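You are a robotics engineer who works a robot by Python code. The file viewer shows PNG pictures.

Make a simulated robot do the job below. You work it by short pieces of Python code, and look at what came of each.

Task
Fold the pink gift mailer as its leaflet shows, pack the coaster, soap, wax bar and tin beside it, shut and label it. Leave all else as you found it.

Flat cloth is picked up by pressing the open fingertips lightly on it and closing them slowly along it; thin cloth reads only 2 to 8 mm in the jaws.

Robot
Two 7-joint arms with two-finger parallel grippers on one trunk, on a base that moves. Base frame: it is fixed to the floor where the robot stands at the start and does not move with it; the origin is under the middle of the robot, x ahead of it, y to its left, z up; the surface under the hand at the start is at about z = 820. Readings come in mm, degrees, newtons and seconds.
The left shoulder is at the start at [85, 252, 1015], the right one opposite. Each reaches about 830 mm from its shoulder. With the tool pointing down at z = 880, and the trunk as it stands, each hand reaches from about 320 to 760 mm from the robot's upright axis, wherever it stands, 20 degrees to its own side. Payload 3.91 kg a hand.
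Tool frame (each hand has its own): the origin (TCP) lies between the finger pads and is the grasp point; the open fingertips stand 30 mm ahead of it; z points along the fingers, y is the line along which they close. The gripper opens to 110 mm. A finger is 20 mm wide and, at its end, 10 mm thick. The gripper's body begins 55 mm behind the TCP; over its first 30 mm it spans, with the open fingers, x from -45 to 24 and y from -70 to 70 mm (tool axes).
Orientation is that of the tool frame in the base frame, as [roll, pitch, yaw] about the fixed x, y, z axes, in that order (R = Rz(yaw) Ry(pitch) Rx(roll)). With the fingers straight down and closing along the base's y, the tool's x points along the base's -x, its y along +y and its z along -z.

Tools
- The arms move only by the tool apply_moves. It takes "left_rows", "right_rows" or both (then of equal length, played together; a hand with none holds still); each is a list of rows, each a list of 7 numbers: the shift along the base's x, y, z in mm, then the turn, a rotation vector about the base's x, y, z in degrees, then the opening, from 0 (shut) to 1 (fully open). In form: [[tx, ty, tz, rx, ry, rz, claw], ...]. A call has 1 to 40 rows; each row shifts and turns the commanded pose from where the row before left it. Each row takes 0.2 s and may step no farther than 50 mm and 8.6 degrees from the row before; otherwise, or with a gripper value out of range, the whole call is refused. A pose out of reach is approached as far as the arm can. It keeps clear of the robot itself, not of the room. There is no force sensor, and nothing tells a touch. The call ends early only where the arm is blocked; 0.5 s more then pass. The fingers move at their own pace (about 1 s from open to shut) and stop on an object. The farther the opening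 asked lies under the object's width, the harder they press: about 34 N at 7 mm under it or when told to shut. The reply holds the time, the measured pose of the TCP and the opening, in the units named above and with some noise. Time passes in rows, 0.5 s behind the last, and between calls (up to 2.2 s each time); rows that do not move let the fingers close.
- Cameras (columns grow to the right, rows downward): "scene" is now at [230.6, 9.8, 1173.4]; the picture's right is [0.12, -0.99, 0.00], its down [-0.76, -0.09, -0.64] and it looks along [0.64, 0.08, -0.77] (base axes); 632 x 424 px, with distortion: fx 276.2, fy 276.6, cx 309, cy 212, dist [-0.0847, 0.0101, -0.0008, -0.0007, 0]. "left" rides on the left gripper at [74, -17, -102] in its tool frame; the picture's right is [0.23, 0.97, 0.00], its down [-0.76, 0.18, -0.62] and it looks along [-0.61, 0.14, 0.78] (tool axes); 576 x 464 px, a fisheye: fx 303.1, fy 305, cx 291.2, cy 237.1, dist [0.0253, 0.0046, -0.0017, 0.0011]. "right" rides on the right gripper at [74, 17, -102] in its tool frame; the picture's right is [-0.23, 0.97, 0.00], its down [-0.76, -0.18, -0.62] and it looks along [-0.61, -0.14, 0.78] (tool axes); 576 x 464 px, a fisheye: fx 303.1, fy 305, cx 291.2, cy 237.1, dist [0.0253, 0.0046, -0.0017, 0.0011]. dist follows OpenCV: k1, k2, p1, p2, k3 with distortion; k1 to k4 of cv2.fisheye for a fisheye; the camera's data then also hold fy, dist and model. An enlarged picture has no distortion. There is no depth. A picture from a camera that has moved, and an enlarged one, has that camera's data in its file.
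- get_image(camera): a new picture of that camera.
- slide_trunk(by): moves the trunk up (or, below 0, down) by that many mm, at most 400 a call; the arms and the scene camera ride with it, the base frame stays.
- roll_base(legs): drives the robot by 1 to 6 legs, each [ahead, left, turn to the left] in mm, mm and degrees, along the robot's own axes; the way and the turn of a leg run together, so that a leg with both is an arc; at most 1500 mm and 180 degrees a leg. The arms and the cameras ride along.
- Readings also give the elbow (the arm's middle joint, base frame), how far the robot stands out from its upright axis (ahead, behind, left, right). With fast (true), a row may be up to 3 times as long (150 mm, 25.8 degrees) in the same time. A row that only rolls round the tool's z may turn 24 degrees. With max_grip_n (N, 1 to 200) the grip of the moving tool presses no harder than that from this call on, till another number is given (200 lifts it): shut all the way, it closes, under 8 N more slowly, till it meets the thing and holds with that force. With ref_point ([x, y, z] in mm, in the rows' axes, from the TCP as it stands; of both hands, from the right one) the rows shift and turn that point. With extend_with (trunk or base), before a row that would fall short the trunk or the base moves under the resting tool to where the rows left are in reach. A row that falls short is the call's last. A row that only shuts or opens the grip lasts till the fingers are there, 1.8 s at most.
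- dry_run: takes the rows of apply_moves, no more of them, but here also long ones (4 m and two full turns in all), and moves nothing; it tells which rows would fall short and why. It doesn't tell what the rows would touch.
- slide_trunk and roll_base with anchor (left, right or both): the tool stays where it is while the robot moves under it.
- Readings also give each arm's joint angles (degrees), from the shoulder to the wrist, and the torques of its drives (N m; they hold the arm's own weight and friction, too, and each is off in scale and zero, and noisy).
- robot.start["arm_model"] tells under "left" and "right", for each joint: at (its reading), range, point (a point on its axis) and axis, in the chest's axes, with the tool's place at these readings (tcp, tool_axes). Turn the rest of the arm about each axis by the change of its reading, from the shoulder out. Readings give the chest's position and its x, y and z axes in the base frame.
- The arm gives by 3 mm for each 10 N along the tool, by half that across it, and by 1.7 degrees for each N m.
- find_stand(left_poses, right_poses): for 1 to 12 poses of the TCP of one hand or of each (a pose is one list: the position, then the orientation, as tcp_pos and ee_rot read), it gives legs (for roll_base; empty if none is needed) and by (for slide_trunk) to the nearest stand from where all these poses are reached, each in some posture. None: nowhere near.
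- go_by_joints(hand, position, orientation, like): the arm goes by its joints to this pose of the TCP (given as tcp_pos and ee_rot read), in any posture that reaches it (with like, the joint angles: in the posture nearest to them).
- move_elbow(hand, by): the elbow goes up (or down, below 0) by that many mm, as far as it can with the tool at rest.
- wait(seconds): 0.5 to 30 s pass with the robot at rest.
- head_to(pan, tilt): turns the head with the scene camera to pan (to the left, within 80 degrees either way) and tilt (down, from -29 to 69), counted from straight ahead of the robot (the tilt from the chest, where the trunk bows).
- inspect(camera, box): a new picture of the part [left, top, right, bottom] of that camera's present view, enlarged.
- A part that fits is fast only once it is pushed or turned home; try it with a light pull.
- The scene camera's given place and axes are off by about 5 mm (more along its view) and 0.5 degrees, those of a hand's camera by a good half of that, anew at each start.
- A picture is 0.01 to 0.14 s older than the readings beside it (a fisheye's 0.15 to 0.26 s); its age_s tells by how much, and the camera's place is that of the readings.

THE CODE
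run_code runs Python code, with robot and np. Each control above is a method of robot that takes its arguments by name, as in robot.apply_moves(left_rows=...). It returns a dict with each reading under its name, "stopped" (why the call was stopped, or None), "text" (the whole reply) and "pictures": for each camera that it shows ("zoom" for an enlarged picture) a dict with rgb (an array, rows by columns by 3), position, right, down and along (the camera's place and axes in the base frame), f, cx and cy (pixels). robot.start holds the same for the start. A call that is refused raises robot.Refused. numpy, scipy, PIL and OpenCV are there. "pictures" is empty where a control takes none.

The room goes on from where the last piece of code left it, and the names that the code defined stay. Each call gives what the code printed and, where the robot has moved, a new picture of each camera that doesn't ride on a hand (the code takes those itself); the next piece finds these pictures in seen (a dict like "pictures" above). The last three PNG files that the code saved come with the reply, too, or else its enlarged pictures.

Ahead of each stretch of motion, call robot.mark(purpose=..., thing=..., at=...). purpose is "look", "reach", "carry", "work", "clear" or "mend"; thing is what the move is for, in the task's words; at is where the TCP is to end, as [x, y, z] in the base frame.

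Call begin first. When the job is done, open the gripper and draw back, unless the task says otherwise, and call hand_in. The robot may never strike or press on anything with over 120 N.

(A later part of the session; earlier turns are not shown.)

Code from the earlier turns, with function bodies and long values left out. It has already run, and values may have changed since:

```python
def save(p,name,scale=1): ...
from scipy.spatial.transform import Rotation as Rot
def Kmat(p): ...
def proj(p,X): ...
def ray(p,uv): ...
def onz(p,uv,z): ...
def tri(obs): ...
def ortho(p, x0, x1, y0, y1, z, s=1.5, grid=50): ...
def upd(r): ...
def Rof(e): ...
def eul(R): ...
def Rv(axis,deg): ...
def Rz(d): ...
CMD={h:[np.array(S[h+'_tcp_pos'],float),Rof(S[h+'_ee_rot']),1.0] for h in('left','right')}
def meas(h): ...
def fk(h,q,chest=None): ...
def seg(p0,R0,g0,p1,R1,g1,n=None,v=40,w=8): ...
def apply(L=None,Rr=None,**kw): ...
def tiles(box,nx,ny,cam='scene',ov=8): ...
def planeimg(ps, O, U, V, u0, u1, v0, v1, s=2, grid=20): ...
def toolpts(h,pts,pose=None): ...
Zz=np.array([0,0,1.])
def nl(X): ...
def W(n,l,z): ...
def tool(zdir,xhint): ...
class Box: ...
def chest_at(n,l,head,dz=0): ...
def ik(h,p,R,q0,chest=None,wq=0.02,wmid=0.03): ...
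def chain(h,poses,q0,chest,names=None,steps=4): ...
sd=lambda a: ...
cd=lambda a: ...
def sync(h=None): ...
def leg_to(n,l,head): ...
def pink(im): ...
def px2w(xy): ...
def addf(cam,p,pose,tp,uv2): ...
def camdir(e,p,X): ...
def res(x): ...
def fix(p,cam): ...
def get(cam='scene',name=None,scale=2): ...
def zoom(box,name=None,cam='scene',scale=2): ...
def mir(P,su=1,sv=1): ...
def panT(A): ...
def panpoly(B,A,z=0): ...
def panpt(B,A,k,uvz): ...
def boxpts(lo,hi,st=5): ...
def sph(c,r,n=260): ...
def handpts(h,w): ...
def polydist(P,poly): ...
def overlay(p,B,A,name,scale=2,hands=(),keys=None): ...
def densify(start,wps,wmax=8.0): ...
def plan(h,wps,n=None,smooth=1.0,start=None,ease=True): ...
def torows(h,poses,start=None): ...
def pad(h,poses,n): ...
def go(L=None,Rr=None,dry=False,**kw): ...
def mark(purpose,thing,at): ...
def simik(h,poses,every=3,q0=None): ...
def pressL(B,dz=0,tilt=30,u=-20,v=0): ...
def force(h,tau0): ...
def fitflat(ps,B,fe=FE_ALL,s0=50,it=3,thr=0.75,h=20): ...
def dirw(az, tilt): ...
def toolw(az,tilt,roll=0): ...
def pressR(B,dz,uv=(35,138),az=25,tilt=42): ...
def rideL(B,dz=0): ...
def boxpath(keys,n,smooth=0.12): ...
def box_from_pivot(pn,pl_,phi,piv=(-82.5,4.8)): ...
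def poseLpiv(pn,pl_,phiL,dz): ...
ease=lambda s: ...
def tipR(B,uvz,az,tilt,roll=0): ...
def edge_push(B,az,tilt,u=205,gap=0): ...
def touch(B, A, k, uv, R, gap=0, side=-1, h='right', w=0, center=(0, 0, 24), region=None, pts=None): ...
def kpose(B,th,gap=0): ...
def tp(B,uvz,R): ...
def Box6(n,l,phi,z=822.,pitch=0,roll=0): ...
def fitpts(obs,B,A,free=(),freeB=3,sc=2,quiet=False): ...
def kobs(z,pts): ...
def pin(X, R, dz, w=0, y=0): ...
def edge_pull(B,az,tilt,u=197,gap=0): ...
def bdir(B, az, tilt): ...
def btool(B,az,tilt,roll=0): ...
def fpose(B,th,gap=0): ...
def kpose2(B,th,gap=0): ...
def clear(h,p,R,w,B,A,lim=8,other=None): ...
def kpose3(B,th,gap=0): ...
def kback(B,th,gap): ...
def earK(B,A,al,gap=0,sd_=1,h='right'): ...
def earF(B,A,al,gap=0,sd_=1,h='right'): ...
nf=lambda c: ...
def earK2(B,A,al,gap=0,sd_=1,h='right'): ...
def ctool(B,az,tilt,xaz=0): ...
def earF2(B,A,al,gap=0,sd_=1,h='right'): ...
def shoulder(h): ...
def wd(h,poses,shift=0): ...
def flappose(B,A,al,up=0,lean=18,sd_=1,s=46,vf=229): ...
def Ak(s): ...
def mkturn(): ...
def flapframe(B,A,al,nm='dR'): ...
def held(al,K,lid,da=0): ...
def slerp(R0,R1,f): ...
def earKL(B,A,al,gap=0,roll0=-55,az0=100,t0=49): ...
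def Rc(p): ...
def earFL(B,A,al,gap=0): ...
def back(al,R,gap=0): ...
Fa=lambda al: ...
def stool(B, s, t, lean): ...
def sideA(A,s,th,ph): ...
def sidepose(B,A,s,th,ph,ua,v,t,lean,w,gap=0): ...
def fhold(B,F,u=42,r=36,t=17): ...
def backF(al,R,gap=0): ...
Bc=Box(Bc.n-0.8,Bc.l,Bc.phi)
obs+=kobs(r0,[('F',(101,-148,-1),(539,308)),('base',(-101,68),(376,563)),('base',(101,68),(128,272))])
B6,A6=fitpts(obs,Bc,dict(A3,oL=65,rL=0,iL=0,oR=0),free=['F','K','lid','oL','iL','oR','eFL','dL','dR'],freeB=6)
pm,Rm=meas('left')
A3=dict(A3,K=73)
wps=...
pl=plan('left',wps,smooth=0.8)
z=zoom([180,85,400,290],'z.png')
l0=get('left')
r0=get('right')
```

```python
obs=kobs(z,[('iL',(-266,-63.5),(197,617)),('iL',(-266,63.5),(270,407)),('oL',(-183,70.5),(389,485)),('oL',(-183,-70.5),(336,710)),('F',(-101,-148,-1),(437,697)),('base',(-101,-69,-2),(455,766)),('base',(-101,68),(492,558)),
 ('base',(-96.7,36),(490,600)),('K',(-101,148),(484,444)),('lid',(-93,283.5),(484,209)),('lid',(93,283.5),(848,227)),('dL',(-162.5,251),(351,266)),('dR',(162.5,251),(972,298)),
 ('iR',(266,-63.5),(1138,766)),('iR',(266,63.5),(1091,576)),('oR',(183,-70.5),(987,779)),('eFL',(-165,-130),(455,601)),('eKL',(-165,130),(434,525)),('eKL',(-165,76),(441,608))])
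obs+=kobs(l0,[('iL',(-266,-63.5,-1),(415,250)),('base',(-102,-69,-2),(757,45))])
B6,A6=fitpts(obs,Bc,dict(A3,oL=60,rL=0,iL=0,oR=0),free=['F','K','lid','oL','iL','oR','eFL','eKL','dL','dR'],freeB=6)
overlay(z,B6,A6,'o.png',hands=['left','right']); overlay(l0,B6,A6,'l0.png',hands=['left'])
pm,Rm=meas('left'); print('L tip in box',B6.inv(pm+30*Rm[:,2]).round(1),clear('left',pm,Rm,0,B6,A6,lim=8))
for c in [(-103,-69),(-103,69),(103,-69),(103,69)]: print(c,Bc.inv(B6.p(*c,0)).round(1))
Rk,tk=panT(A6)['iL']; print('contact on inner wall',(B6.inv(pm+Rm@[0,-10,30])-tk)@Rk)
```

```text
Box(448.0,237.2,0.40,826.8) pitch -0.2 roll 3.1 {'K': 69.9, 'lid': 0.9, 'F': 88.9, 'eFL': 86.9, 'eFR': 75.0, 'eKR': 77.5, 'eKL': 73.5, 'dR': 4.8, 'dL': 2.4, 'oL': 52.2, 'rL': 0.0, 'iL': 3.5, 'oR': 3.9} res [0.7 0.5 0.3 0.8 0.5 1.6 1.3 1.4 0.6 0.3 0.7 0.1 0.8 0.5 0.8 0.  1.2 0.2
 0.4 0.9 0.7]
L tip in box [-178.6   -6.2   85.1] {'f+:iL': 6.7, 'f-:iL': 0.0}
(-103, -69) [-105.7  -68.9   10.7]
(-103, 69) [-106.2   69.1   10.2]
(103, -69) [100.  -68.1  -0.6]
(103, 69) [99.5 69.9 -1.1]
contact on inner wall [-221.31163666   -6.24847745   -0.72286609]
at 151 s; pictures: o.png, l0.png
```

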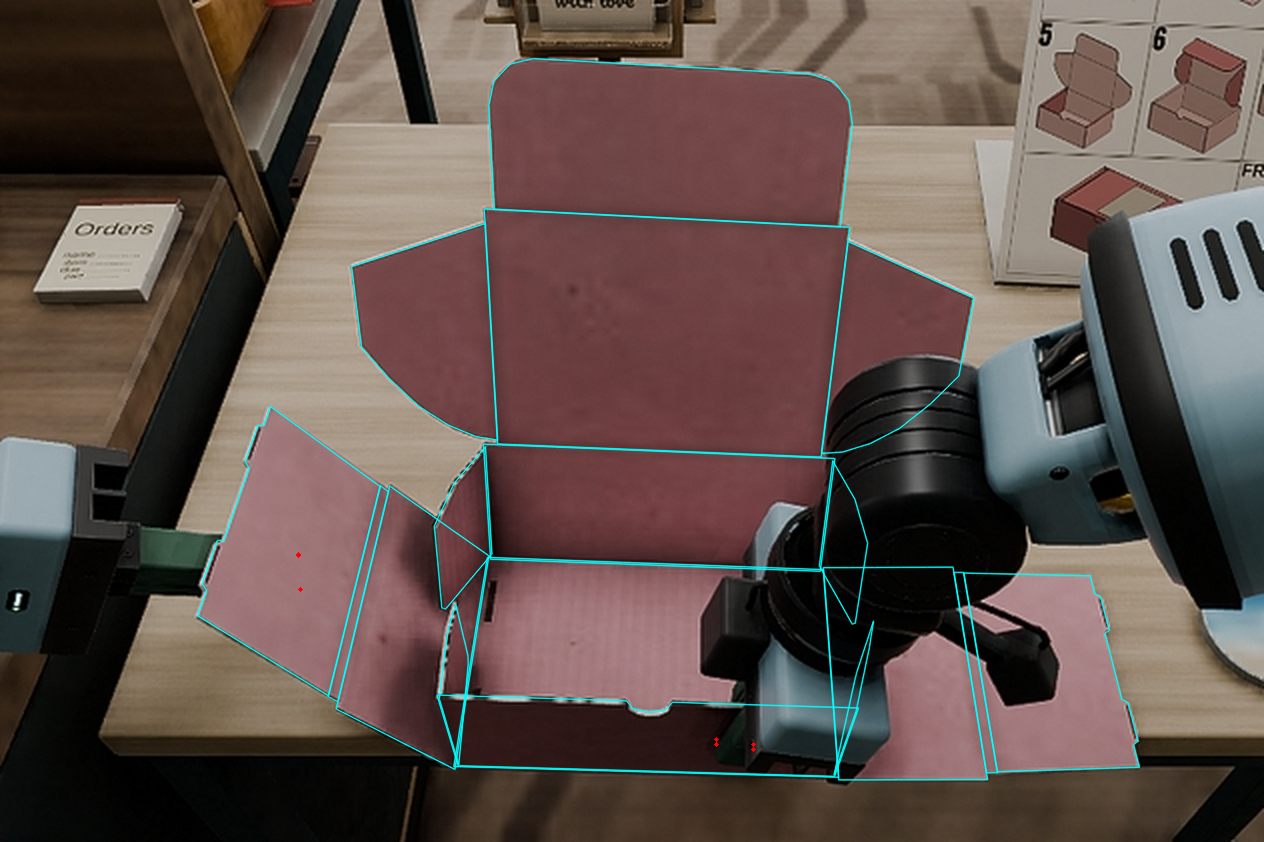

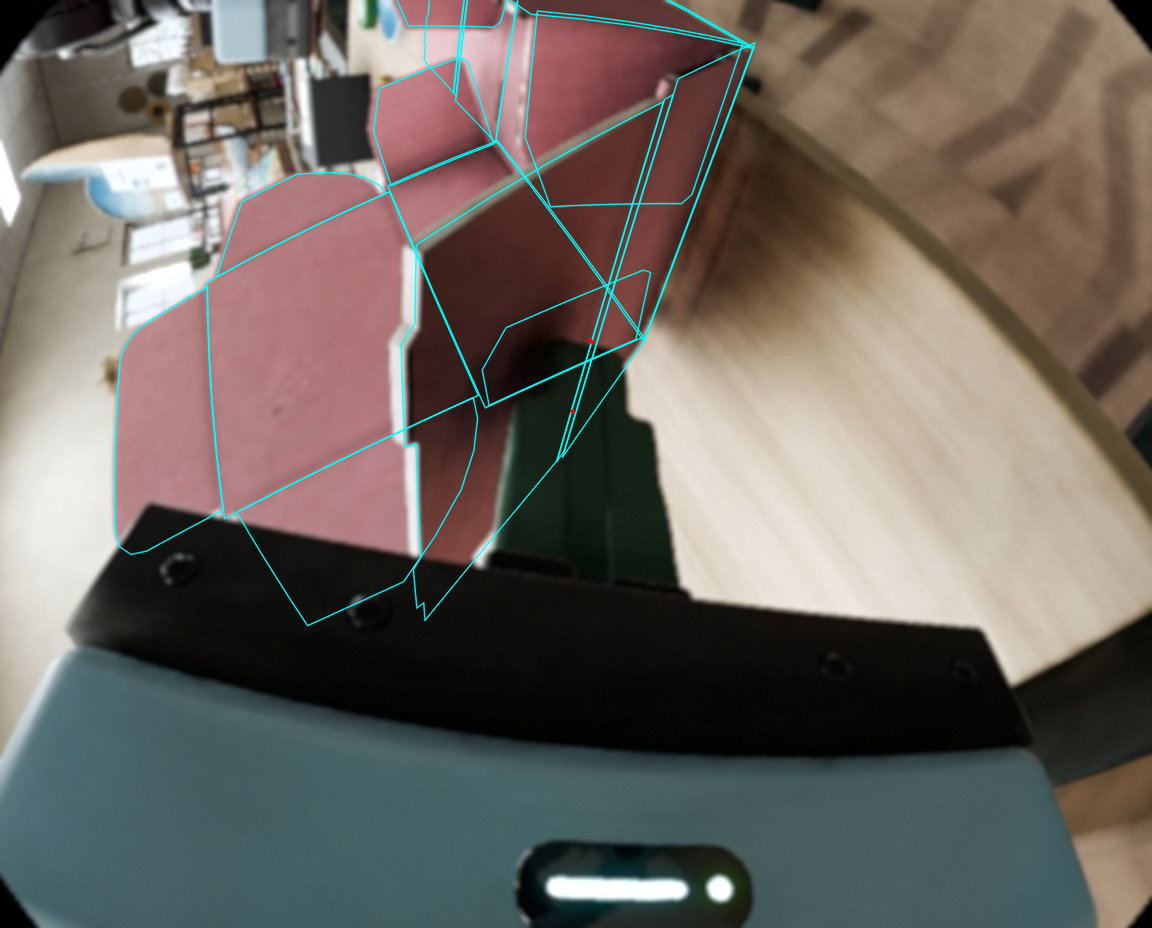

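```python
Bn=Box(448.0,237.3,0.4); A3=dict(A3,K=70,eFL=87,eKL=73.5,F=89)
def rotabout(p,R,axis,pt,deg):
    Q=Rot.from_rotvec(np.radians(deg)*np.asarray(axis)).as_matrix(); return pt+Q@(p-pt),Q@R
pr=[]
for f in (0.25,0.6,0.9,1.0):
    p,R=rotabout(CMD['right'][0]+1.6*f*Zz,CMD['right'][1],Bn.V,Bn.p(103,0,-1),-3.0*f); pr.append((p,R,0.0))
print(Bn.inv(pr[-1][0])-Bn.inv(CMD['right'][0]))
KF2=[(53,0,240,-6,16,58,0,0),(66,10,240,-5,15,50,8,0),(78,24,240,-4,14,42,26,0),(85,45,239,-4,13,34,52,0),(87,66,236,-3,12,30,74,0),(88,84,234,-2,11,27,76,0),(89.5,102,234,-2,10,21,62,0)]
wps=[(*sidepose(Bn,A3,-1,*kf),6 if i==0 else 16) for i,kf in enumerate(KF2)]
pl=plan('left',wps,smooth=0.6)
for kf,wp in zip(KF2,wps):
    p,R,g=wp[:3]; w=kf[6]
    print(kf[:2],'in',Bn.inv(p+R@[0,-w/2,30]).round(0),'out',Bn.inv(p+R@[0,w/2,30]).round(0),clear('left',p,R,w,Bn,sideA(A3,-1,kf[0],kf[1]),lim=12,other=('right',*pr[-1][:2],2)))
print(len(pl),[round(a[2]*110) for a in pl])
print(robot.dry_run(left_rows=torows('left',pl))['text']); q=simik('left',pl)
```

```text
[-3.45398402  0.         -1.07103103]
(53, 0) in [-191.   -5.   97.] out [-191.   -5.   97.] {'f+:iL': 9.3, 'f-:iL': 0.0}
(66, 10) in [-158.   -4.  118.] out [-163.   -4.  111.] {'f-:iL': 0.0}
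(78, 24) in [-119.   -4.  126.] out [-139.   -4.  109.] {'f-:iL': 0.0}
(85, 45) in [-86.  -4. 119.] out [-130.   -4.   90.] {'f-:iL': 0.0}
(87, 66) in [-67.  -3. 106.] out [-131.   -3.   69.] {'f-:iL': 0.0}
(88, 84) in [-57.  -2.  93.] out [-125.   -2.   58.] {'f-:iL': 0.0}
(89.5, 102) in [-53.  -2.  76.] out [-111.   -2.   54.] {'f+:eFL': 7.9, 'f+:oL': 6.4, 'f-:iL': 0.0}
14 [0, 0, 0, 1, 4, 8, 14, 22, 34, 49, 66, 75, 68, 62]
every row is in reach
0 [ 39.  55. -29. 106. 103. -53.  25.] err 0.0 0.0 elbow [ 108.  728. 1024.] wrist [ 385.  594. 1034.]
3 [ 38.  55. -27. 106. 102. -55.  25.] err 0.0 0.0 elbow [ 105.  730. 1025.] wrist [ 385.  601. 1038.]
6 [ 48.  52. -35. 112.  87. -61.  42.] err 0.0 0.0 elbow [ 141.  718. 1031.] wrist [ 390.  543. 1082.]
9 [ 59.  46. -46. 114.  73. -70.  55.] err 0.0 0.0 elbow [ 189.  690. 1034.] wrist [ 396.  472. 1103.]
12 [ 68.  40. -58. 110.  65. -76.  61.] err 0.0 0.0 elbow [ 228.  657. 1040.] wrist [ 408.  411. 1090.]
13 [ 70.  38. -62. 109.  64. -78.  62.] err 0.0 0.0 elbow [ 238.  650. 1045.] wrist [ 409.  398. 1089.]
at 151 s; pictures: scene
```

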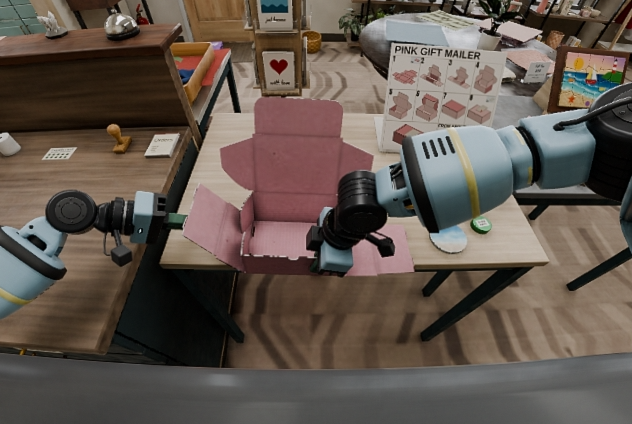

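```python
KF2[0]=(57,0,240,-6,16,57,0,0)
wps=[(*sidepose(Bn,A3,-1,*kf),3 if i==0 else 15) for i,kf in enumerate(KF2[:5])]
pl=plan('left',wps,smooth=0.6)
mark('work','pink gift mailer: roll the left inner wall over the ears',sidepose(Bn,A3,-1,90,180,234,0,10,0,8,0)[0])
r=go(pl,pr)
z=zoom([180,85,400,290],'z.png')
overlay(z,Bn,sideA(A3,-1,87,66),'o.png',hands=['left','right'])
l0=get('left'); overlay(l0,Bn,sideA(A3,-1,87,66),'l0.png',hands=['left'])
```

```text
left tcp [542.6 153.4 935.8] rot [-149.3, 10.3, 163.0] w 73.8 err [ 0.8 -0.   0.6] 0.2 q [62.2, 42.9, -50.6, 112.6, 68.3, -73.4, 57.3]
right tcp [420.   25.8 886.2] rot [-179.6, 13.7, -113.3] w 2.9 err [-2.3 -0.1  0.6] 0.3 q [115.1, 18.6, -121.9, 106.9, 87.6, -46.0, -2.7]
at 154 s; pictures: scene, z.png, o.png, l0.png
```

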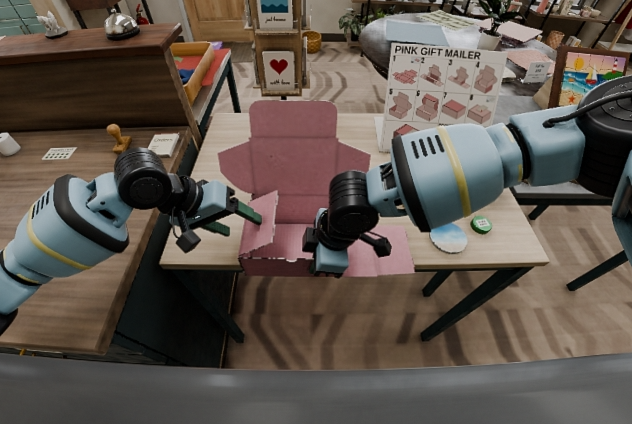

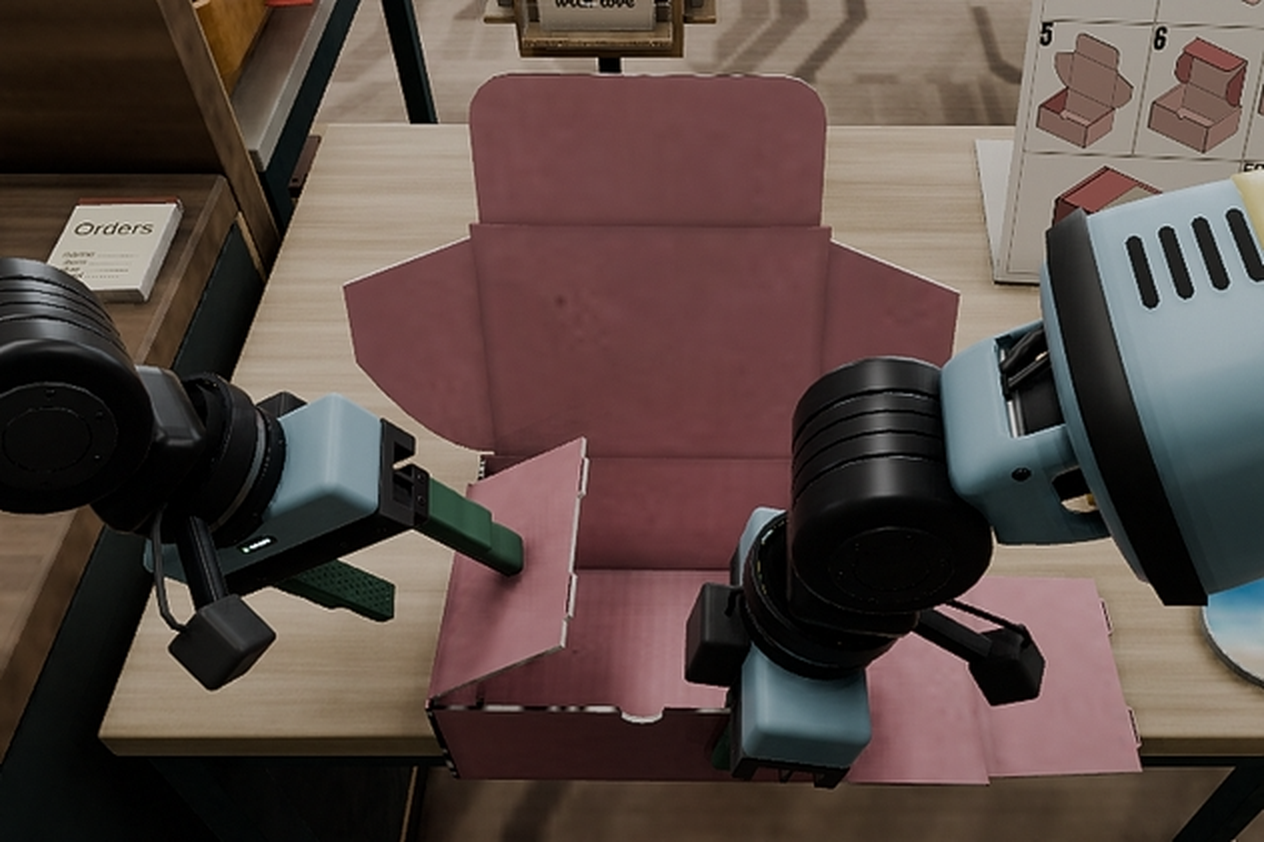

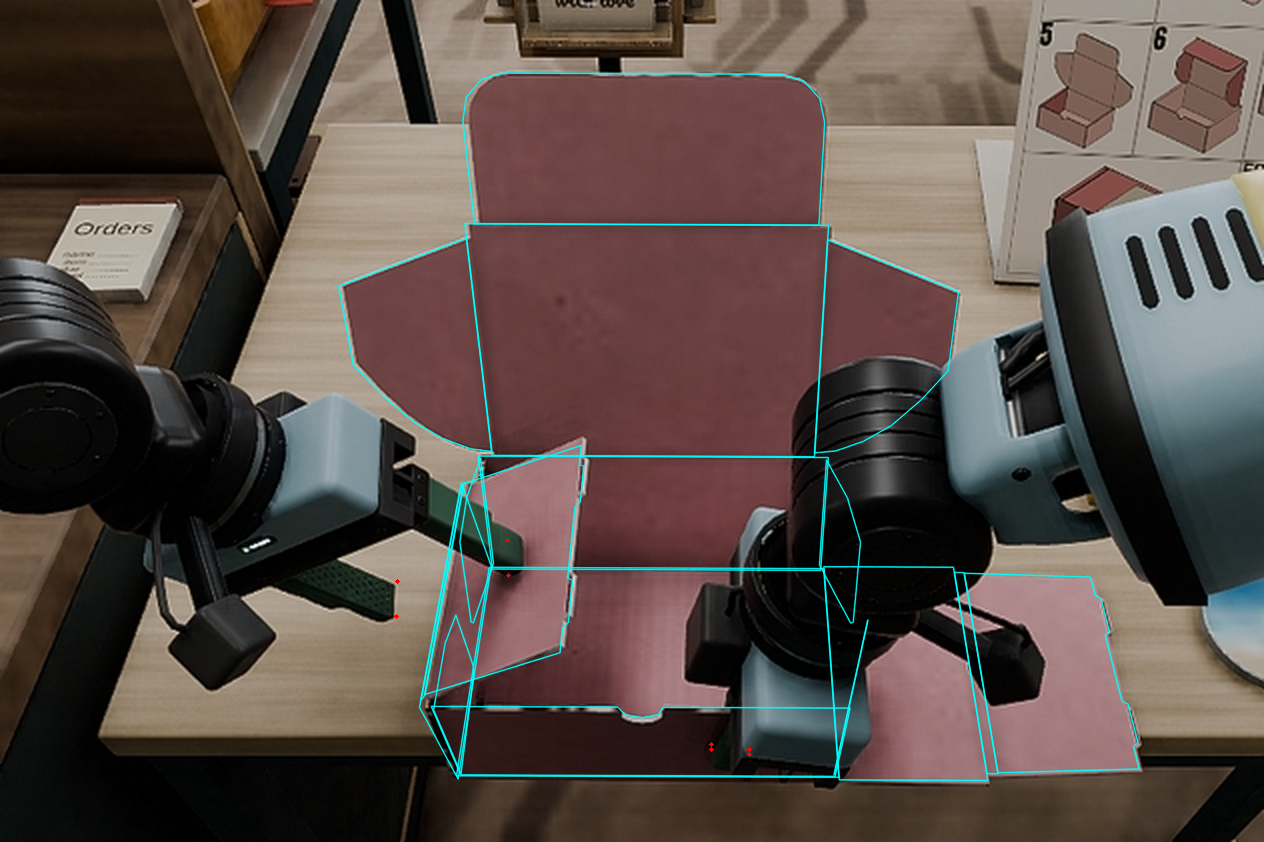

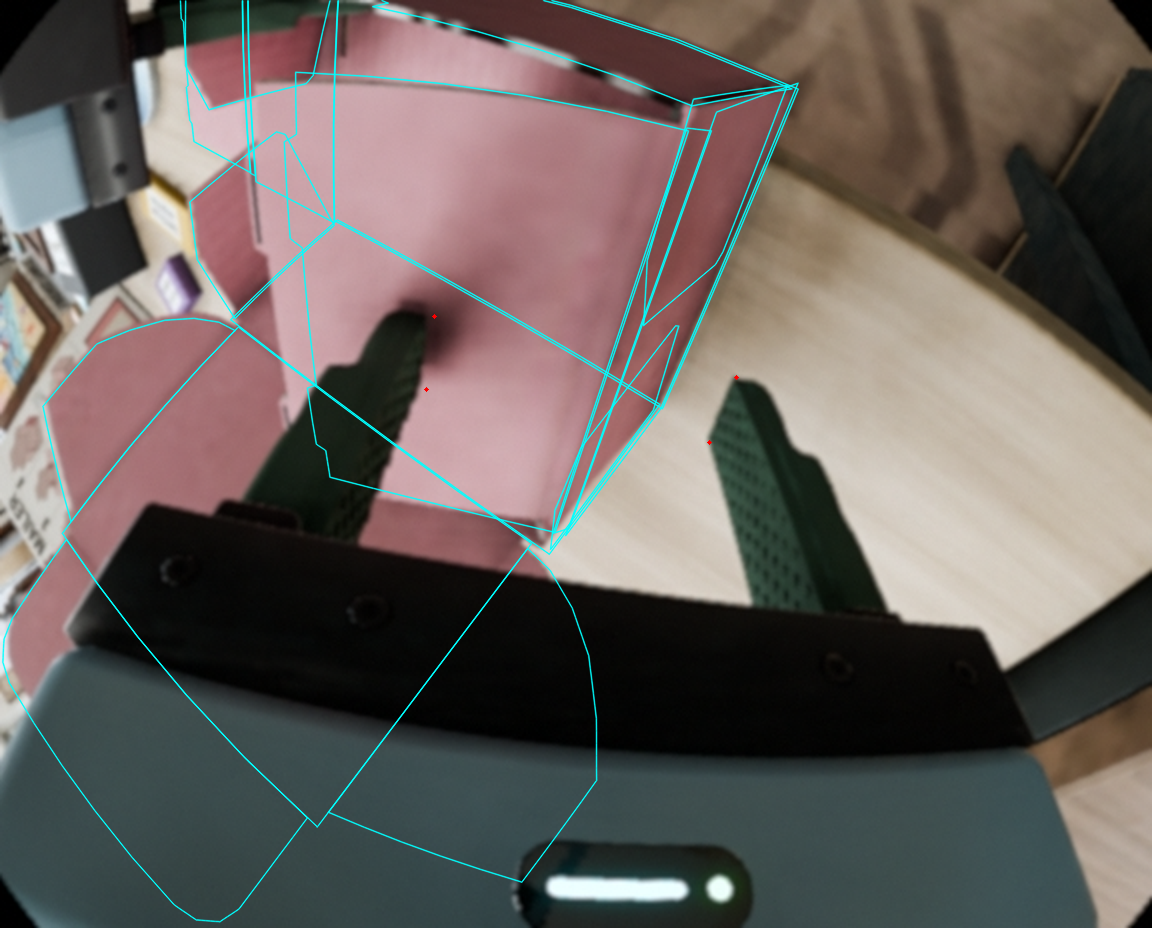

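```python
KF3=[(90,80,231,-3,11,26,66,0),(90,98,231,-3,10,21,56,0)]
wps=[(*sidepose(Bn,A3,-1,*kf),10) for kf in KF3]
for kf,wp in zip(KF3,wps):
    p,R,g=wp[:3]; w=kf[6]
    print(kf[:2],'in',Bn.inv(p+R@[0,-w/2,30]).round(1),'out',Bn.inv(p+R@[0,w/2,30]).round(1))
pl=plan('left',wps,smooth=0.5); print(len(pl),[round(a[2]*110) for a in pl])
r=go(pl)
z=zoom([200,150,360,290],'z.png')
overlay(z,Bn,sideA(A3,-1,90,98),'o.png',hands=['left','right'])
l0=get('left','l0.png')
```

```text
(90, 80) in [-58.5  -2.6  93.6] out [-117.9   -2.6   64.7]
(90, 98) in [-55.6  -2.7  79.5] out [-107.9   -2.7   59.4]
4 [72, 67, 60, 56]
left tcp [534.9 132.9 920.1] rot [-158.1, 9.3, 160.3] w 56.4 err [ 0.8 -0.2  1.1] 0.6 q [66.6, 36.7, -56.1, 109.7, 62.7, -81.4, 60.7]
right tcp [419.6  25.9 886.2] rot [-179.6, 13.7, -113.3] w 2.9 err [-2.7  0.   0.6] 0.3 q [115.1, 18.6, -121.9, 106.9, 87.6, -45.9, -2.7]
at 155 s; pictures: scene, z.png, o.png, l0.png
```

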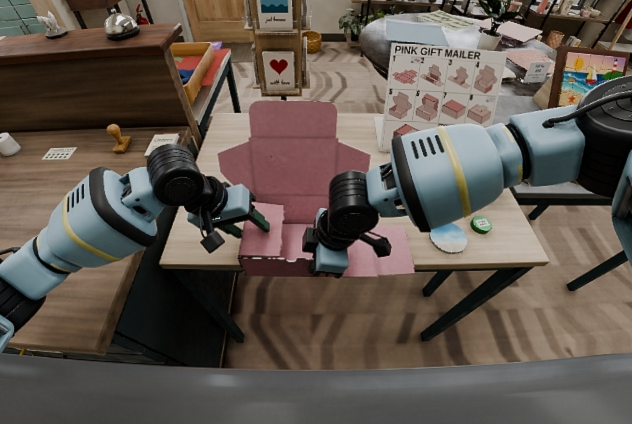

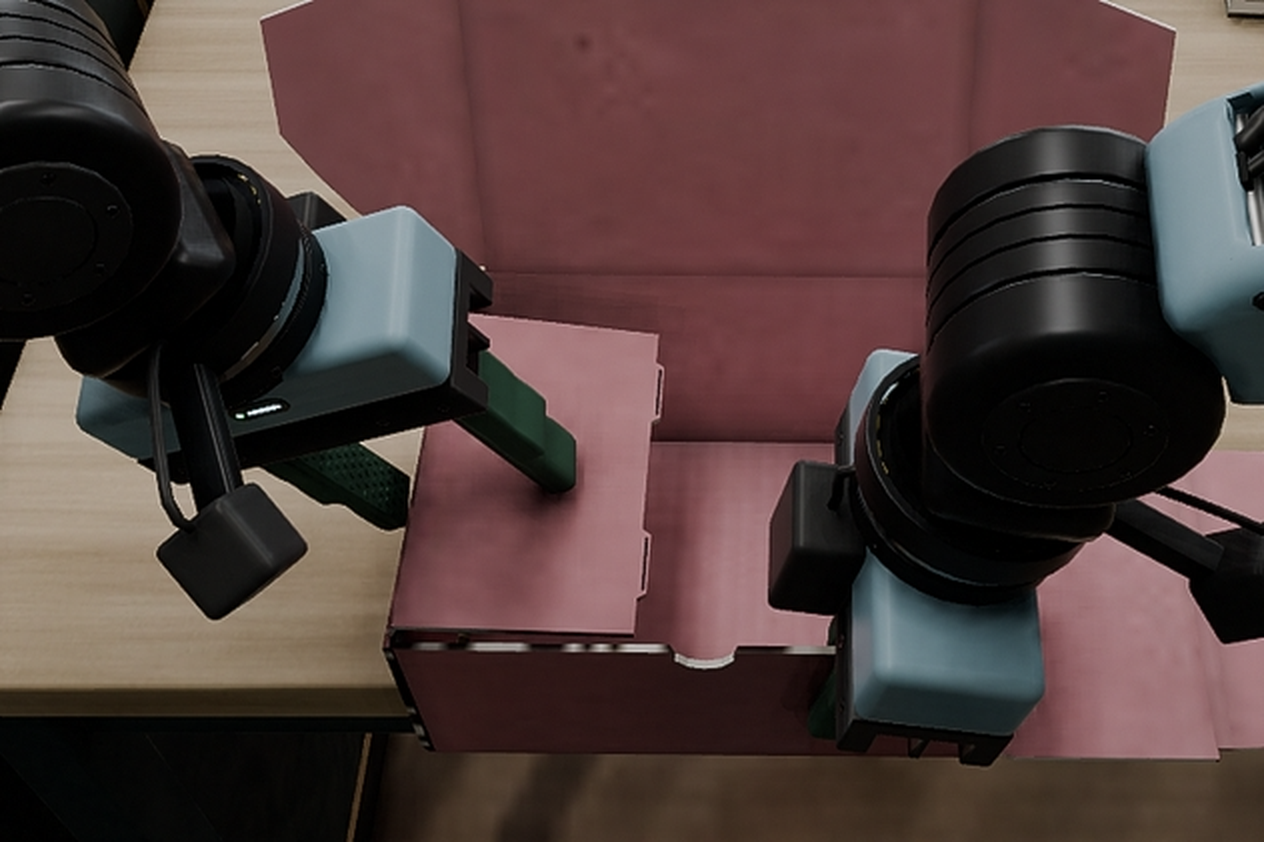

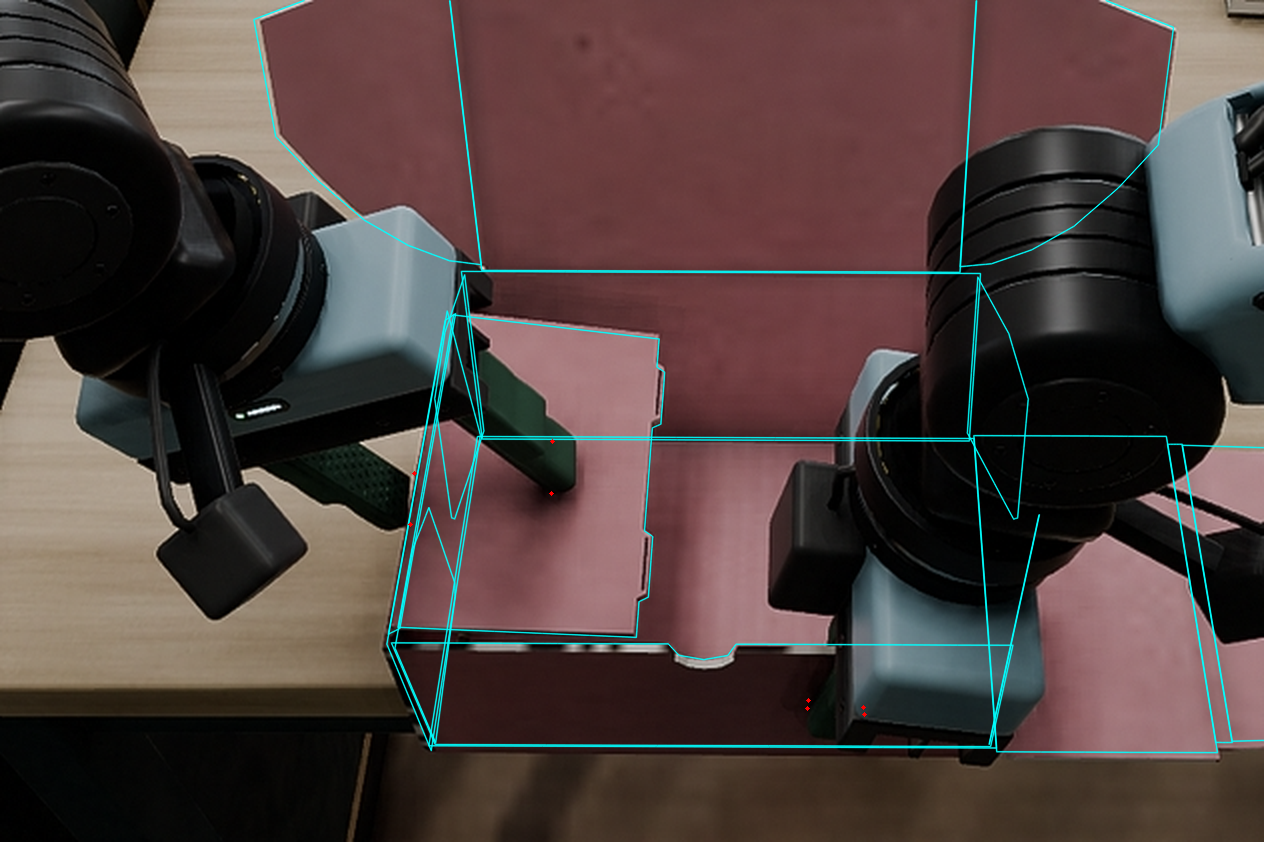

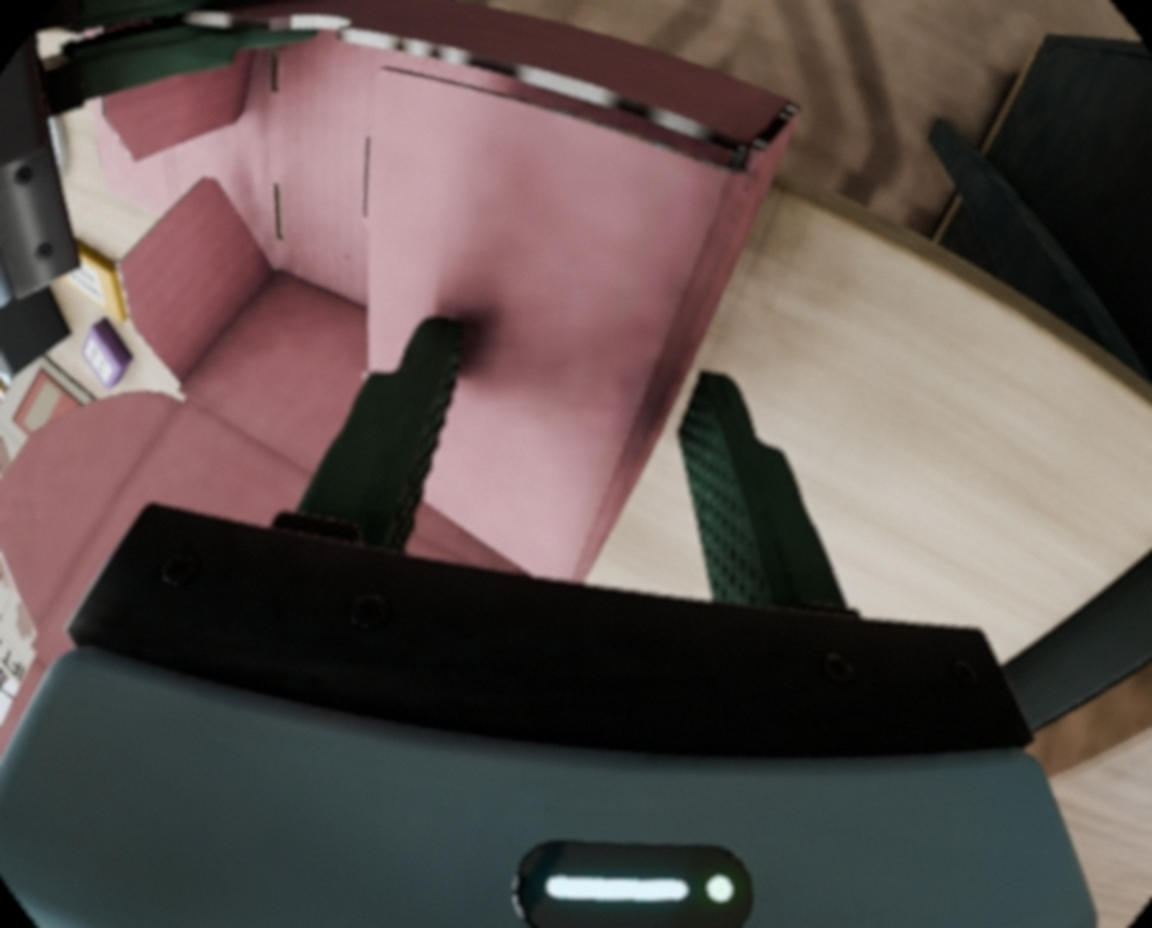

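```python
def earpress(B,A,F,K,pre=0,sF=59,sK=52,lean=4):
    rr=lambda s:74-(s-39)*13/25
    Ax=dict(A,F=F,K=K)
    c1=panpt(B,Ax,'eFR',(101+sF,-69-rr(sF),-0.9)); c2=panpt(B,Ax,'eKR',(101+sK,69+rr(sK),-0.9))
    a,b=B.inv(c1),B.inv(c2); tu=np.degrees(np.arctan2(b[2]-a[2],b[1]-a[1])); w=np.hypot(b[2]-a[2],b[1]-a[1])-19
    R=Rot.from_rotvec(np.radians(tu)*B.U).as_matrix()@btool(B,90,lean)
    return (c1+c2)/2-30*R[:,2]-pre*Zz,R,w/110
AL=sideA(A3,-1,90,97)
Bn=Box(447.0,237.3,0.4)
for F_,K_ in [(74,70),(78,75),(82,81),(87,87)]:
    p,R,g=earpress(Bn,A3,F_,K_); print(F_,K_,Bn.inv(p+30*R[:,2]).round(1),round(g*110,1),(R[:,2]@Bn.R).round(2),clear('right',p,R,g*110,Bn,dict(AL,F=F_,K=K_),lim=15),wd('right',[(p,R)]))
pE,RE,gE=earpress(Bn,A3,74,70,-7)
Rn=CMD['right'][1]
wr=[(CMD['right'][0]+Bn.d(0,-2,2),Rn,0.3,10),(*tp(Bn,(42,-74,62),Rn),0.52,22),(*tp(Bn,(52,-66,108),slerp(Rn,RE,0.2)),0.52,28),(*tp(Bn,(105,-4,108),RE),gE,32),(pE,RE,gE,14)]
pr=plan('right',wr,smooth=0.7)
for i,b in enumerate(pr): print(i,Bn.inv(b[0]+30*b[1][:,2]).round(0),round(b[2]*110),clear('right',b[0],b[1],b[2]*110,Bn,dict(AL,F=75 if i>1 else 88),lim=10,other=('left',*meas('left'),56)))
print(robot.dry_run(right_rows=torows('right',pr))['text'])
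```

```text
74 70 [114.2   6.3  77.8] 57.1 [-0.07  0.05 -1.  ] {'f+:eFR': 0.0, 'f-:eKR': 0.1} [463]
78 75 [114.2   5.5  75.2] 45.0 [-0.07  0.06 -1.  ] {'f+:eFR': 0.0, 'f-:eKR': 0.1} [460]
82 81 [114.2   4.   71.7] 31.9 [-0.07  0.07 -1.  ] {'f+:eFR': 0.0, 'f-:eKR': 0.0} [459]
87 87 [114.2   3.2  67.3] 18.4 [-0.07  0.09 -0.99] {'f+:eFR': 0.0, 'f-:eKR': 0.0} [455]
0 [ 43. -68.  35.] 8 {'f+:F': 0.0, 'f-:F': 5.5}
1 [ 43. -69.  37.] 26 {'f+:F': 9.7}
2 [ 43. -72.  50.] 45 {'f+:F': 4.1}
3 [ 44. -72.  71.] 56 {'f+:F': 9.8}
4 [ 50. -68.  95.] 57 {}
5 [ 62. -54. 107.] 57 {}
6 [ 81. -31. 108.] 57 {}
7 [100. -10. 107.] 57 {}
8 [109.  -0.  99.] 57 {}
9 [113.   4.  89.] 57 {}
10 [114.   6.  85.] 57 {'f+:eFR': 6.9, 'f-:eKR': 7.0}
every row is in reach
at 155 s; pictures: scene
```

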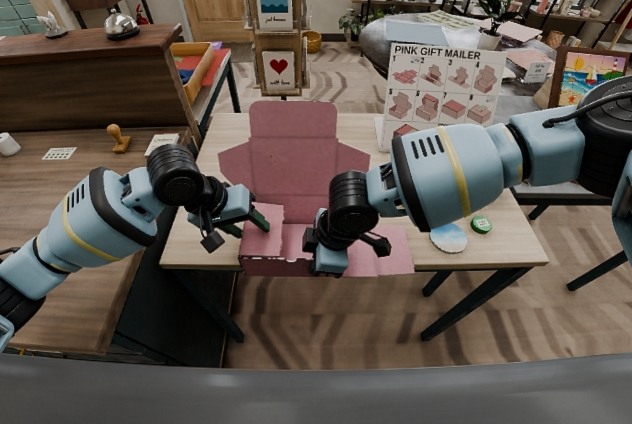

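```python
pr.insert(2,(pr[1][0]+0.3*(pr[2][0]-pr[1][0]),pr[1][1],0.44))
mark('reach','pink gift mailer: tops of the right ears, to hold front and back wall upright',pE)
r=go(None,pr)
z=zoom([200,150,400,290],'z.png')
overlay(z,Bn,dict(AL,F=74),'o.png',hands=['left','right'])
r0=get('right'); overlay(r0,Bn,dict(AL,F=74),'r0.png',hands=['right'])
```

```text
left tcp [533.3 132.3 920.8] rot [-158.2, 9.3, 160.3] w 56.5 err [-0.8 -0.8  1.8] 0.5 q [66.8, 36.5, -56.2, 109.7, 62.6, -81.6, 60.8]
right tcp [461.9 -62.3 938.7] rot [-177.2, 4.1, -112.9] w 57.1 err [-0.7  1.   2. ] 0.1 q [122.2, 22.5, -121.5, 99.0, 97.8, -57.8, -18.5]
at 158 s; pictures: scene, z.png, o.png, r0.png
```

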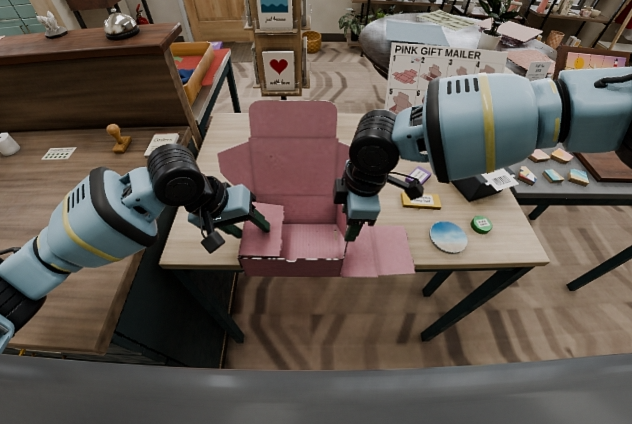

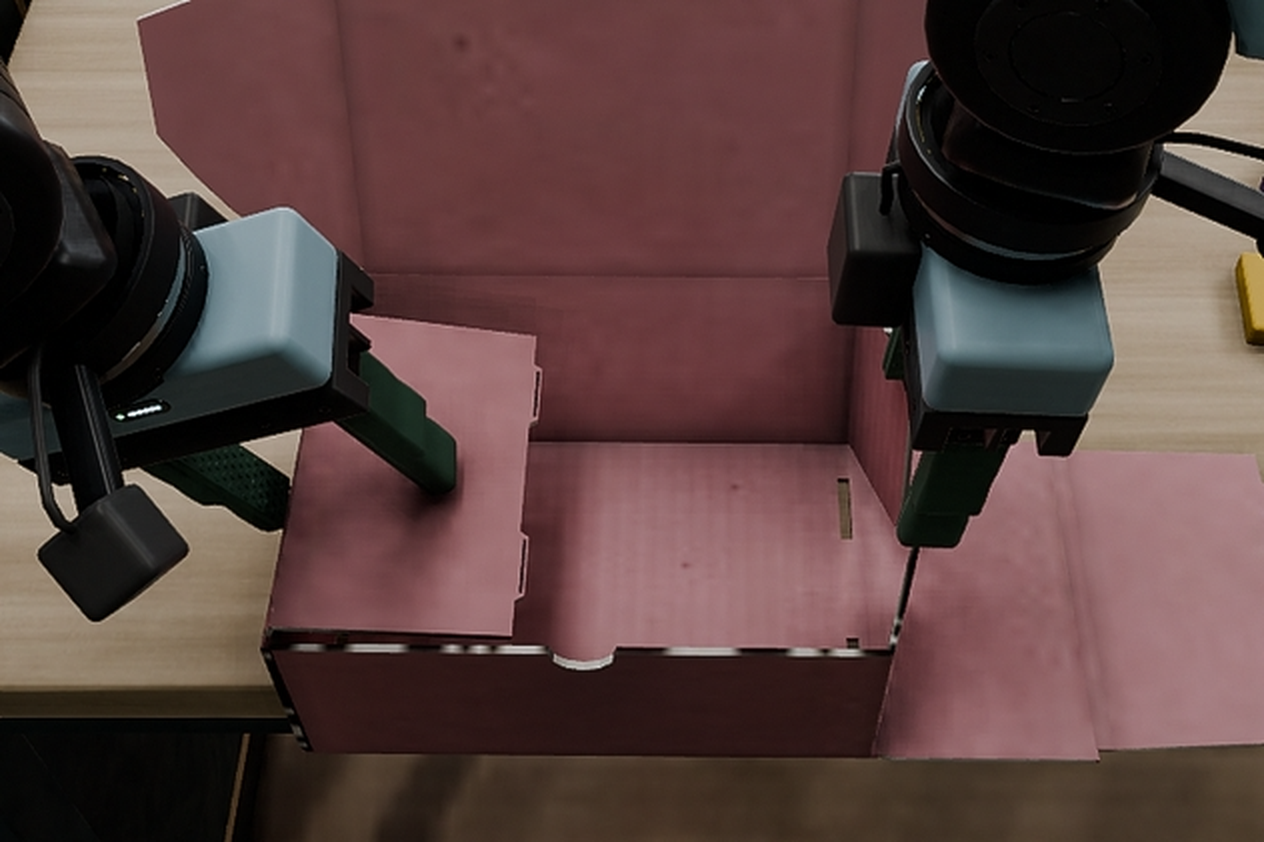

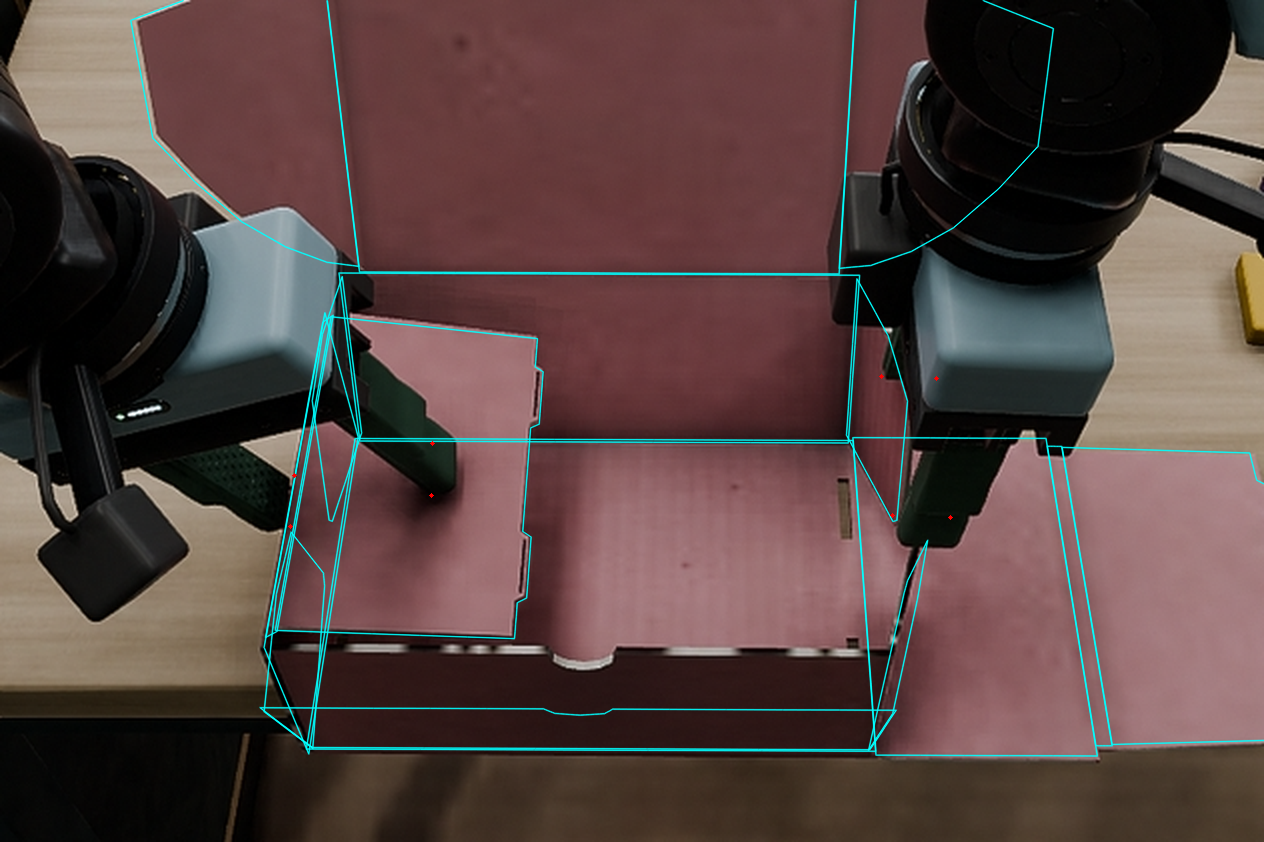

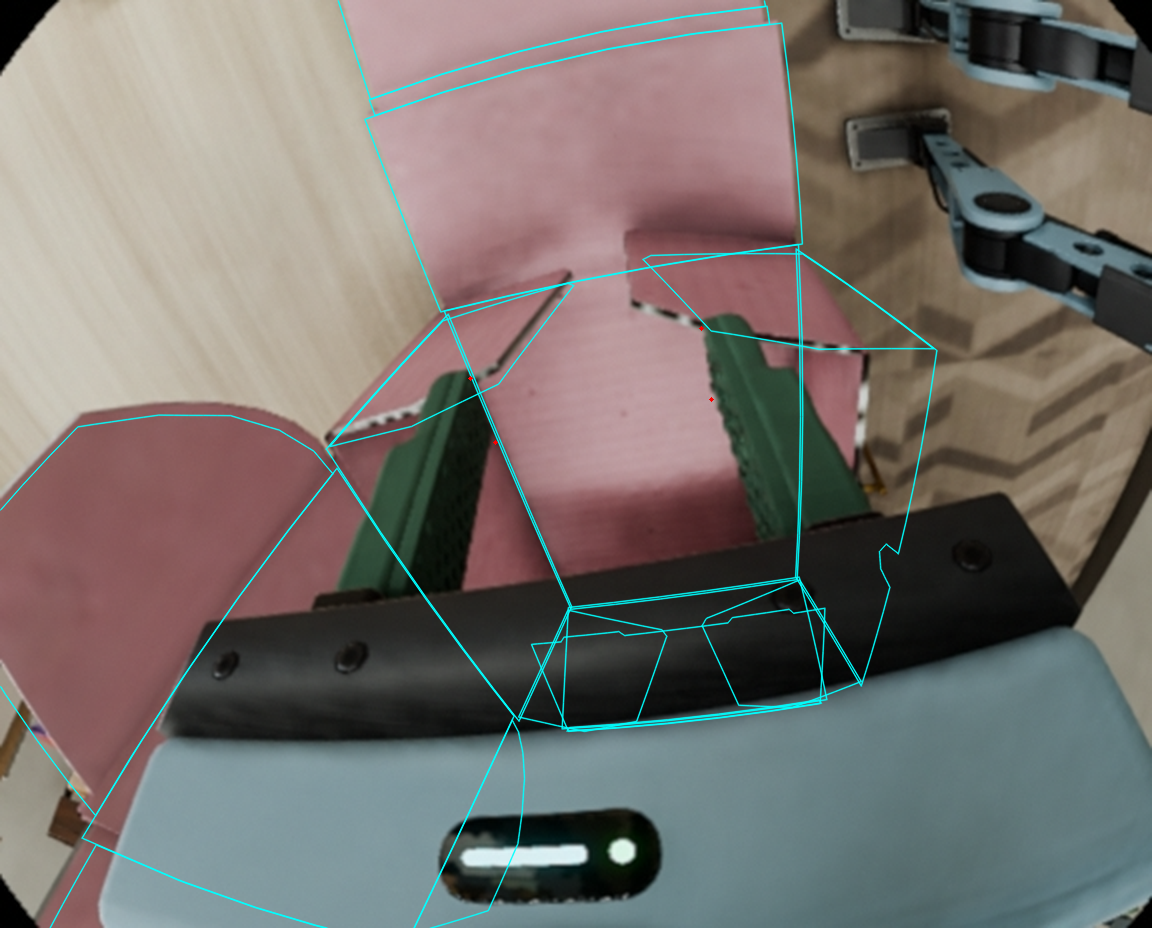

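```python
Bn=Box(446.5,237.0,0.4)
pr=[]
for F_,K_,pre in [(74,70,-2),(74,70,2.5),(77,73.5,3.5),(80,77.5,3.5),(83,81.5,3.2),(85.5,85,3.0),(86.5,87,2.6)]:
    pr.append(earpress(Bn,A3,F_,K_,pre))
print([round(p[2]*110,1) for p in pr])
mark('work','pink gift mailer: set the back wall upright by its ear',pr[-1][0])
r=go(None,pr)
z=zoom([200,90,400,290],'z.png')
overlay(z,Bn,dict(AL,F=88.5,K=87),'o.png',hands=['left','right'])
r0=get('right'); overlay(r0,Bn,dict(AL,F=88.5,K=87),'r0.png',hands=['right'])
```

```text
[np.float64(57.1), np.float64(57.1), np.float64(48.3), np.float64(39.0), np.float64(30.1), np.float64(22.6), np.float64(18.9)]
left tcp [533.4 133.2 919.7] rot [-158.4, 9.2, 160.2] w 56.5 err [-0.7  0.1  0.7] 0.4 q [66.7, 36.5, -56.3, 109.7, 62.5, -81.7, 60.8]
right tcp [456.  -61.3 921.5] rot [-175.1, 4.1, -112.8] w 18.1 err [-2.2  0.4  4.8] 0.6 q [121.0, 22.5, -122.9, 101.0, 92.7, -55.2, -14.5]
at 159 s; pictures: scene, z.png, o.png, r0.png
```

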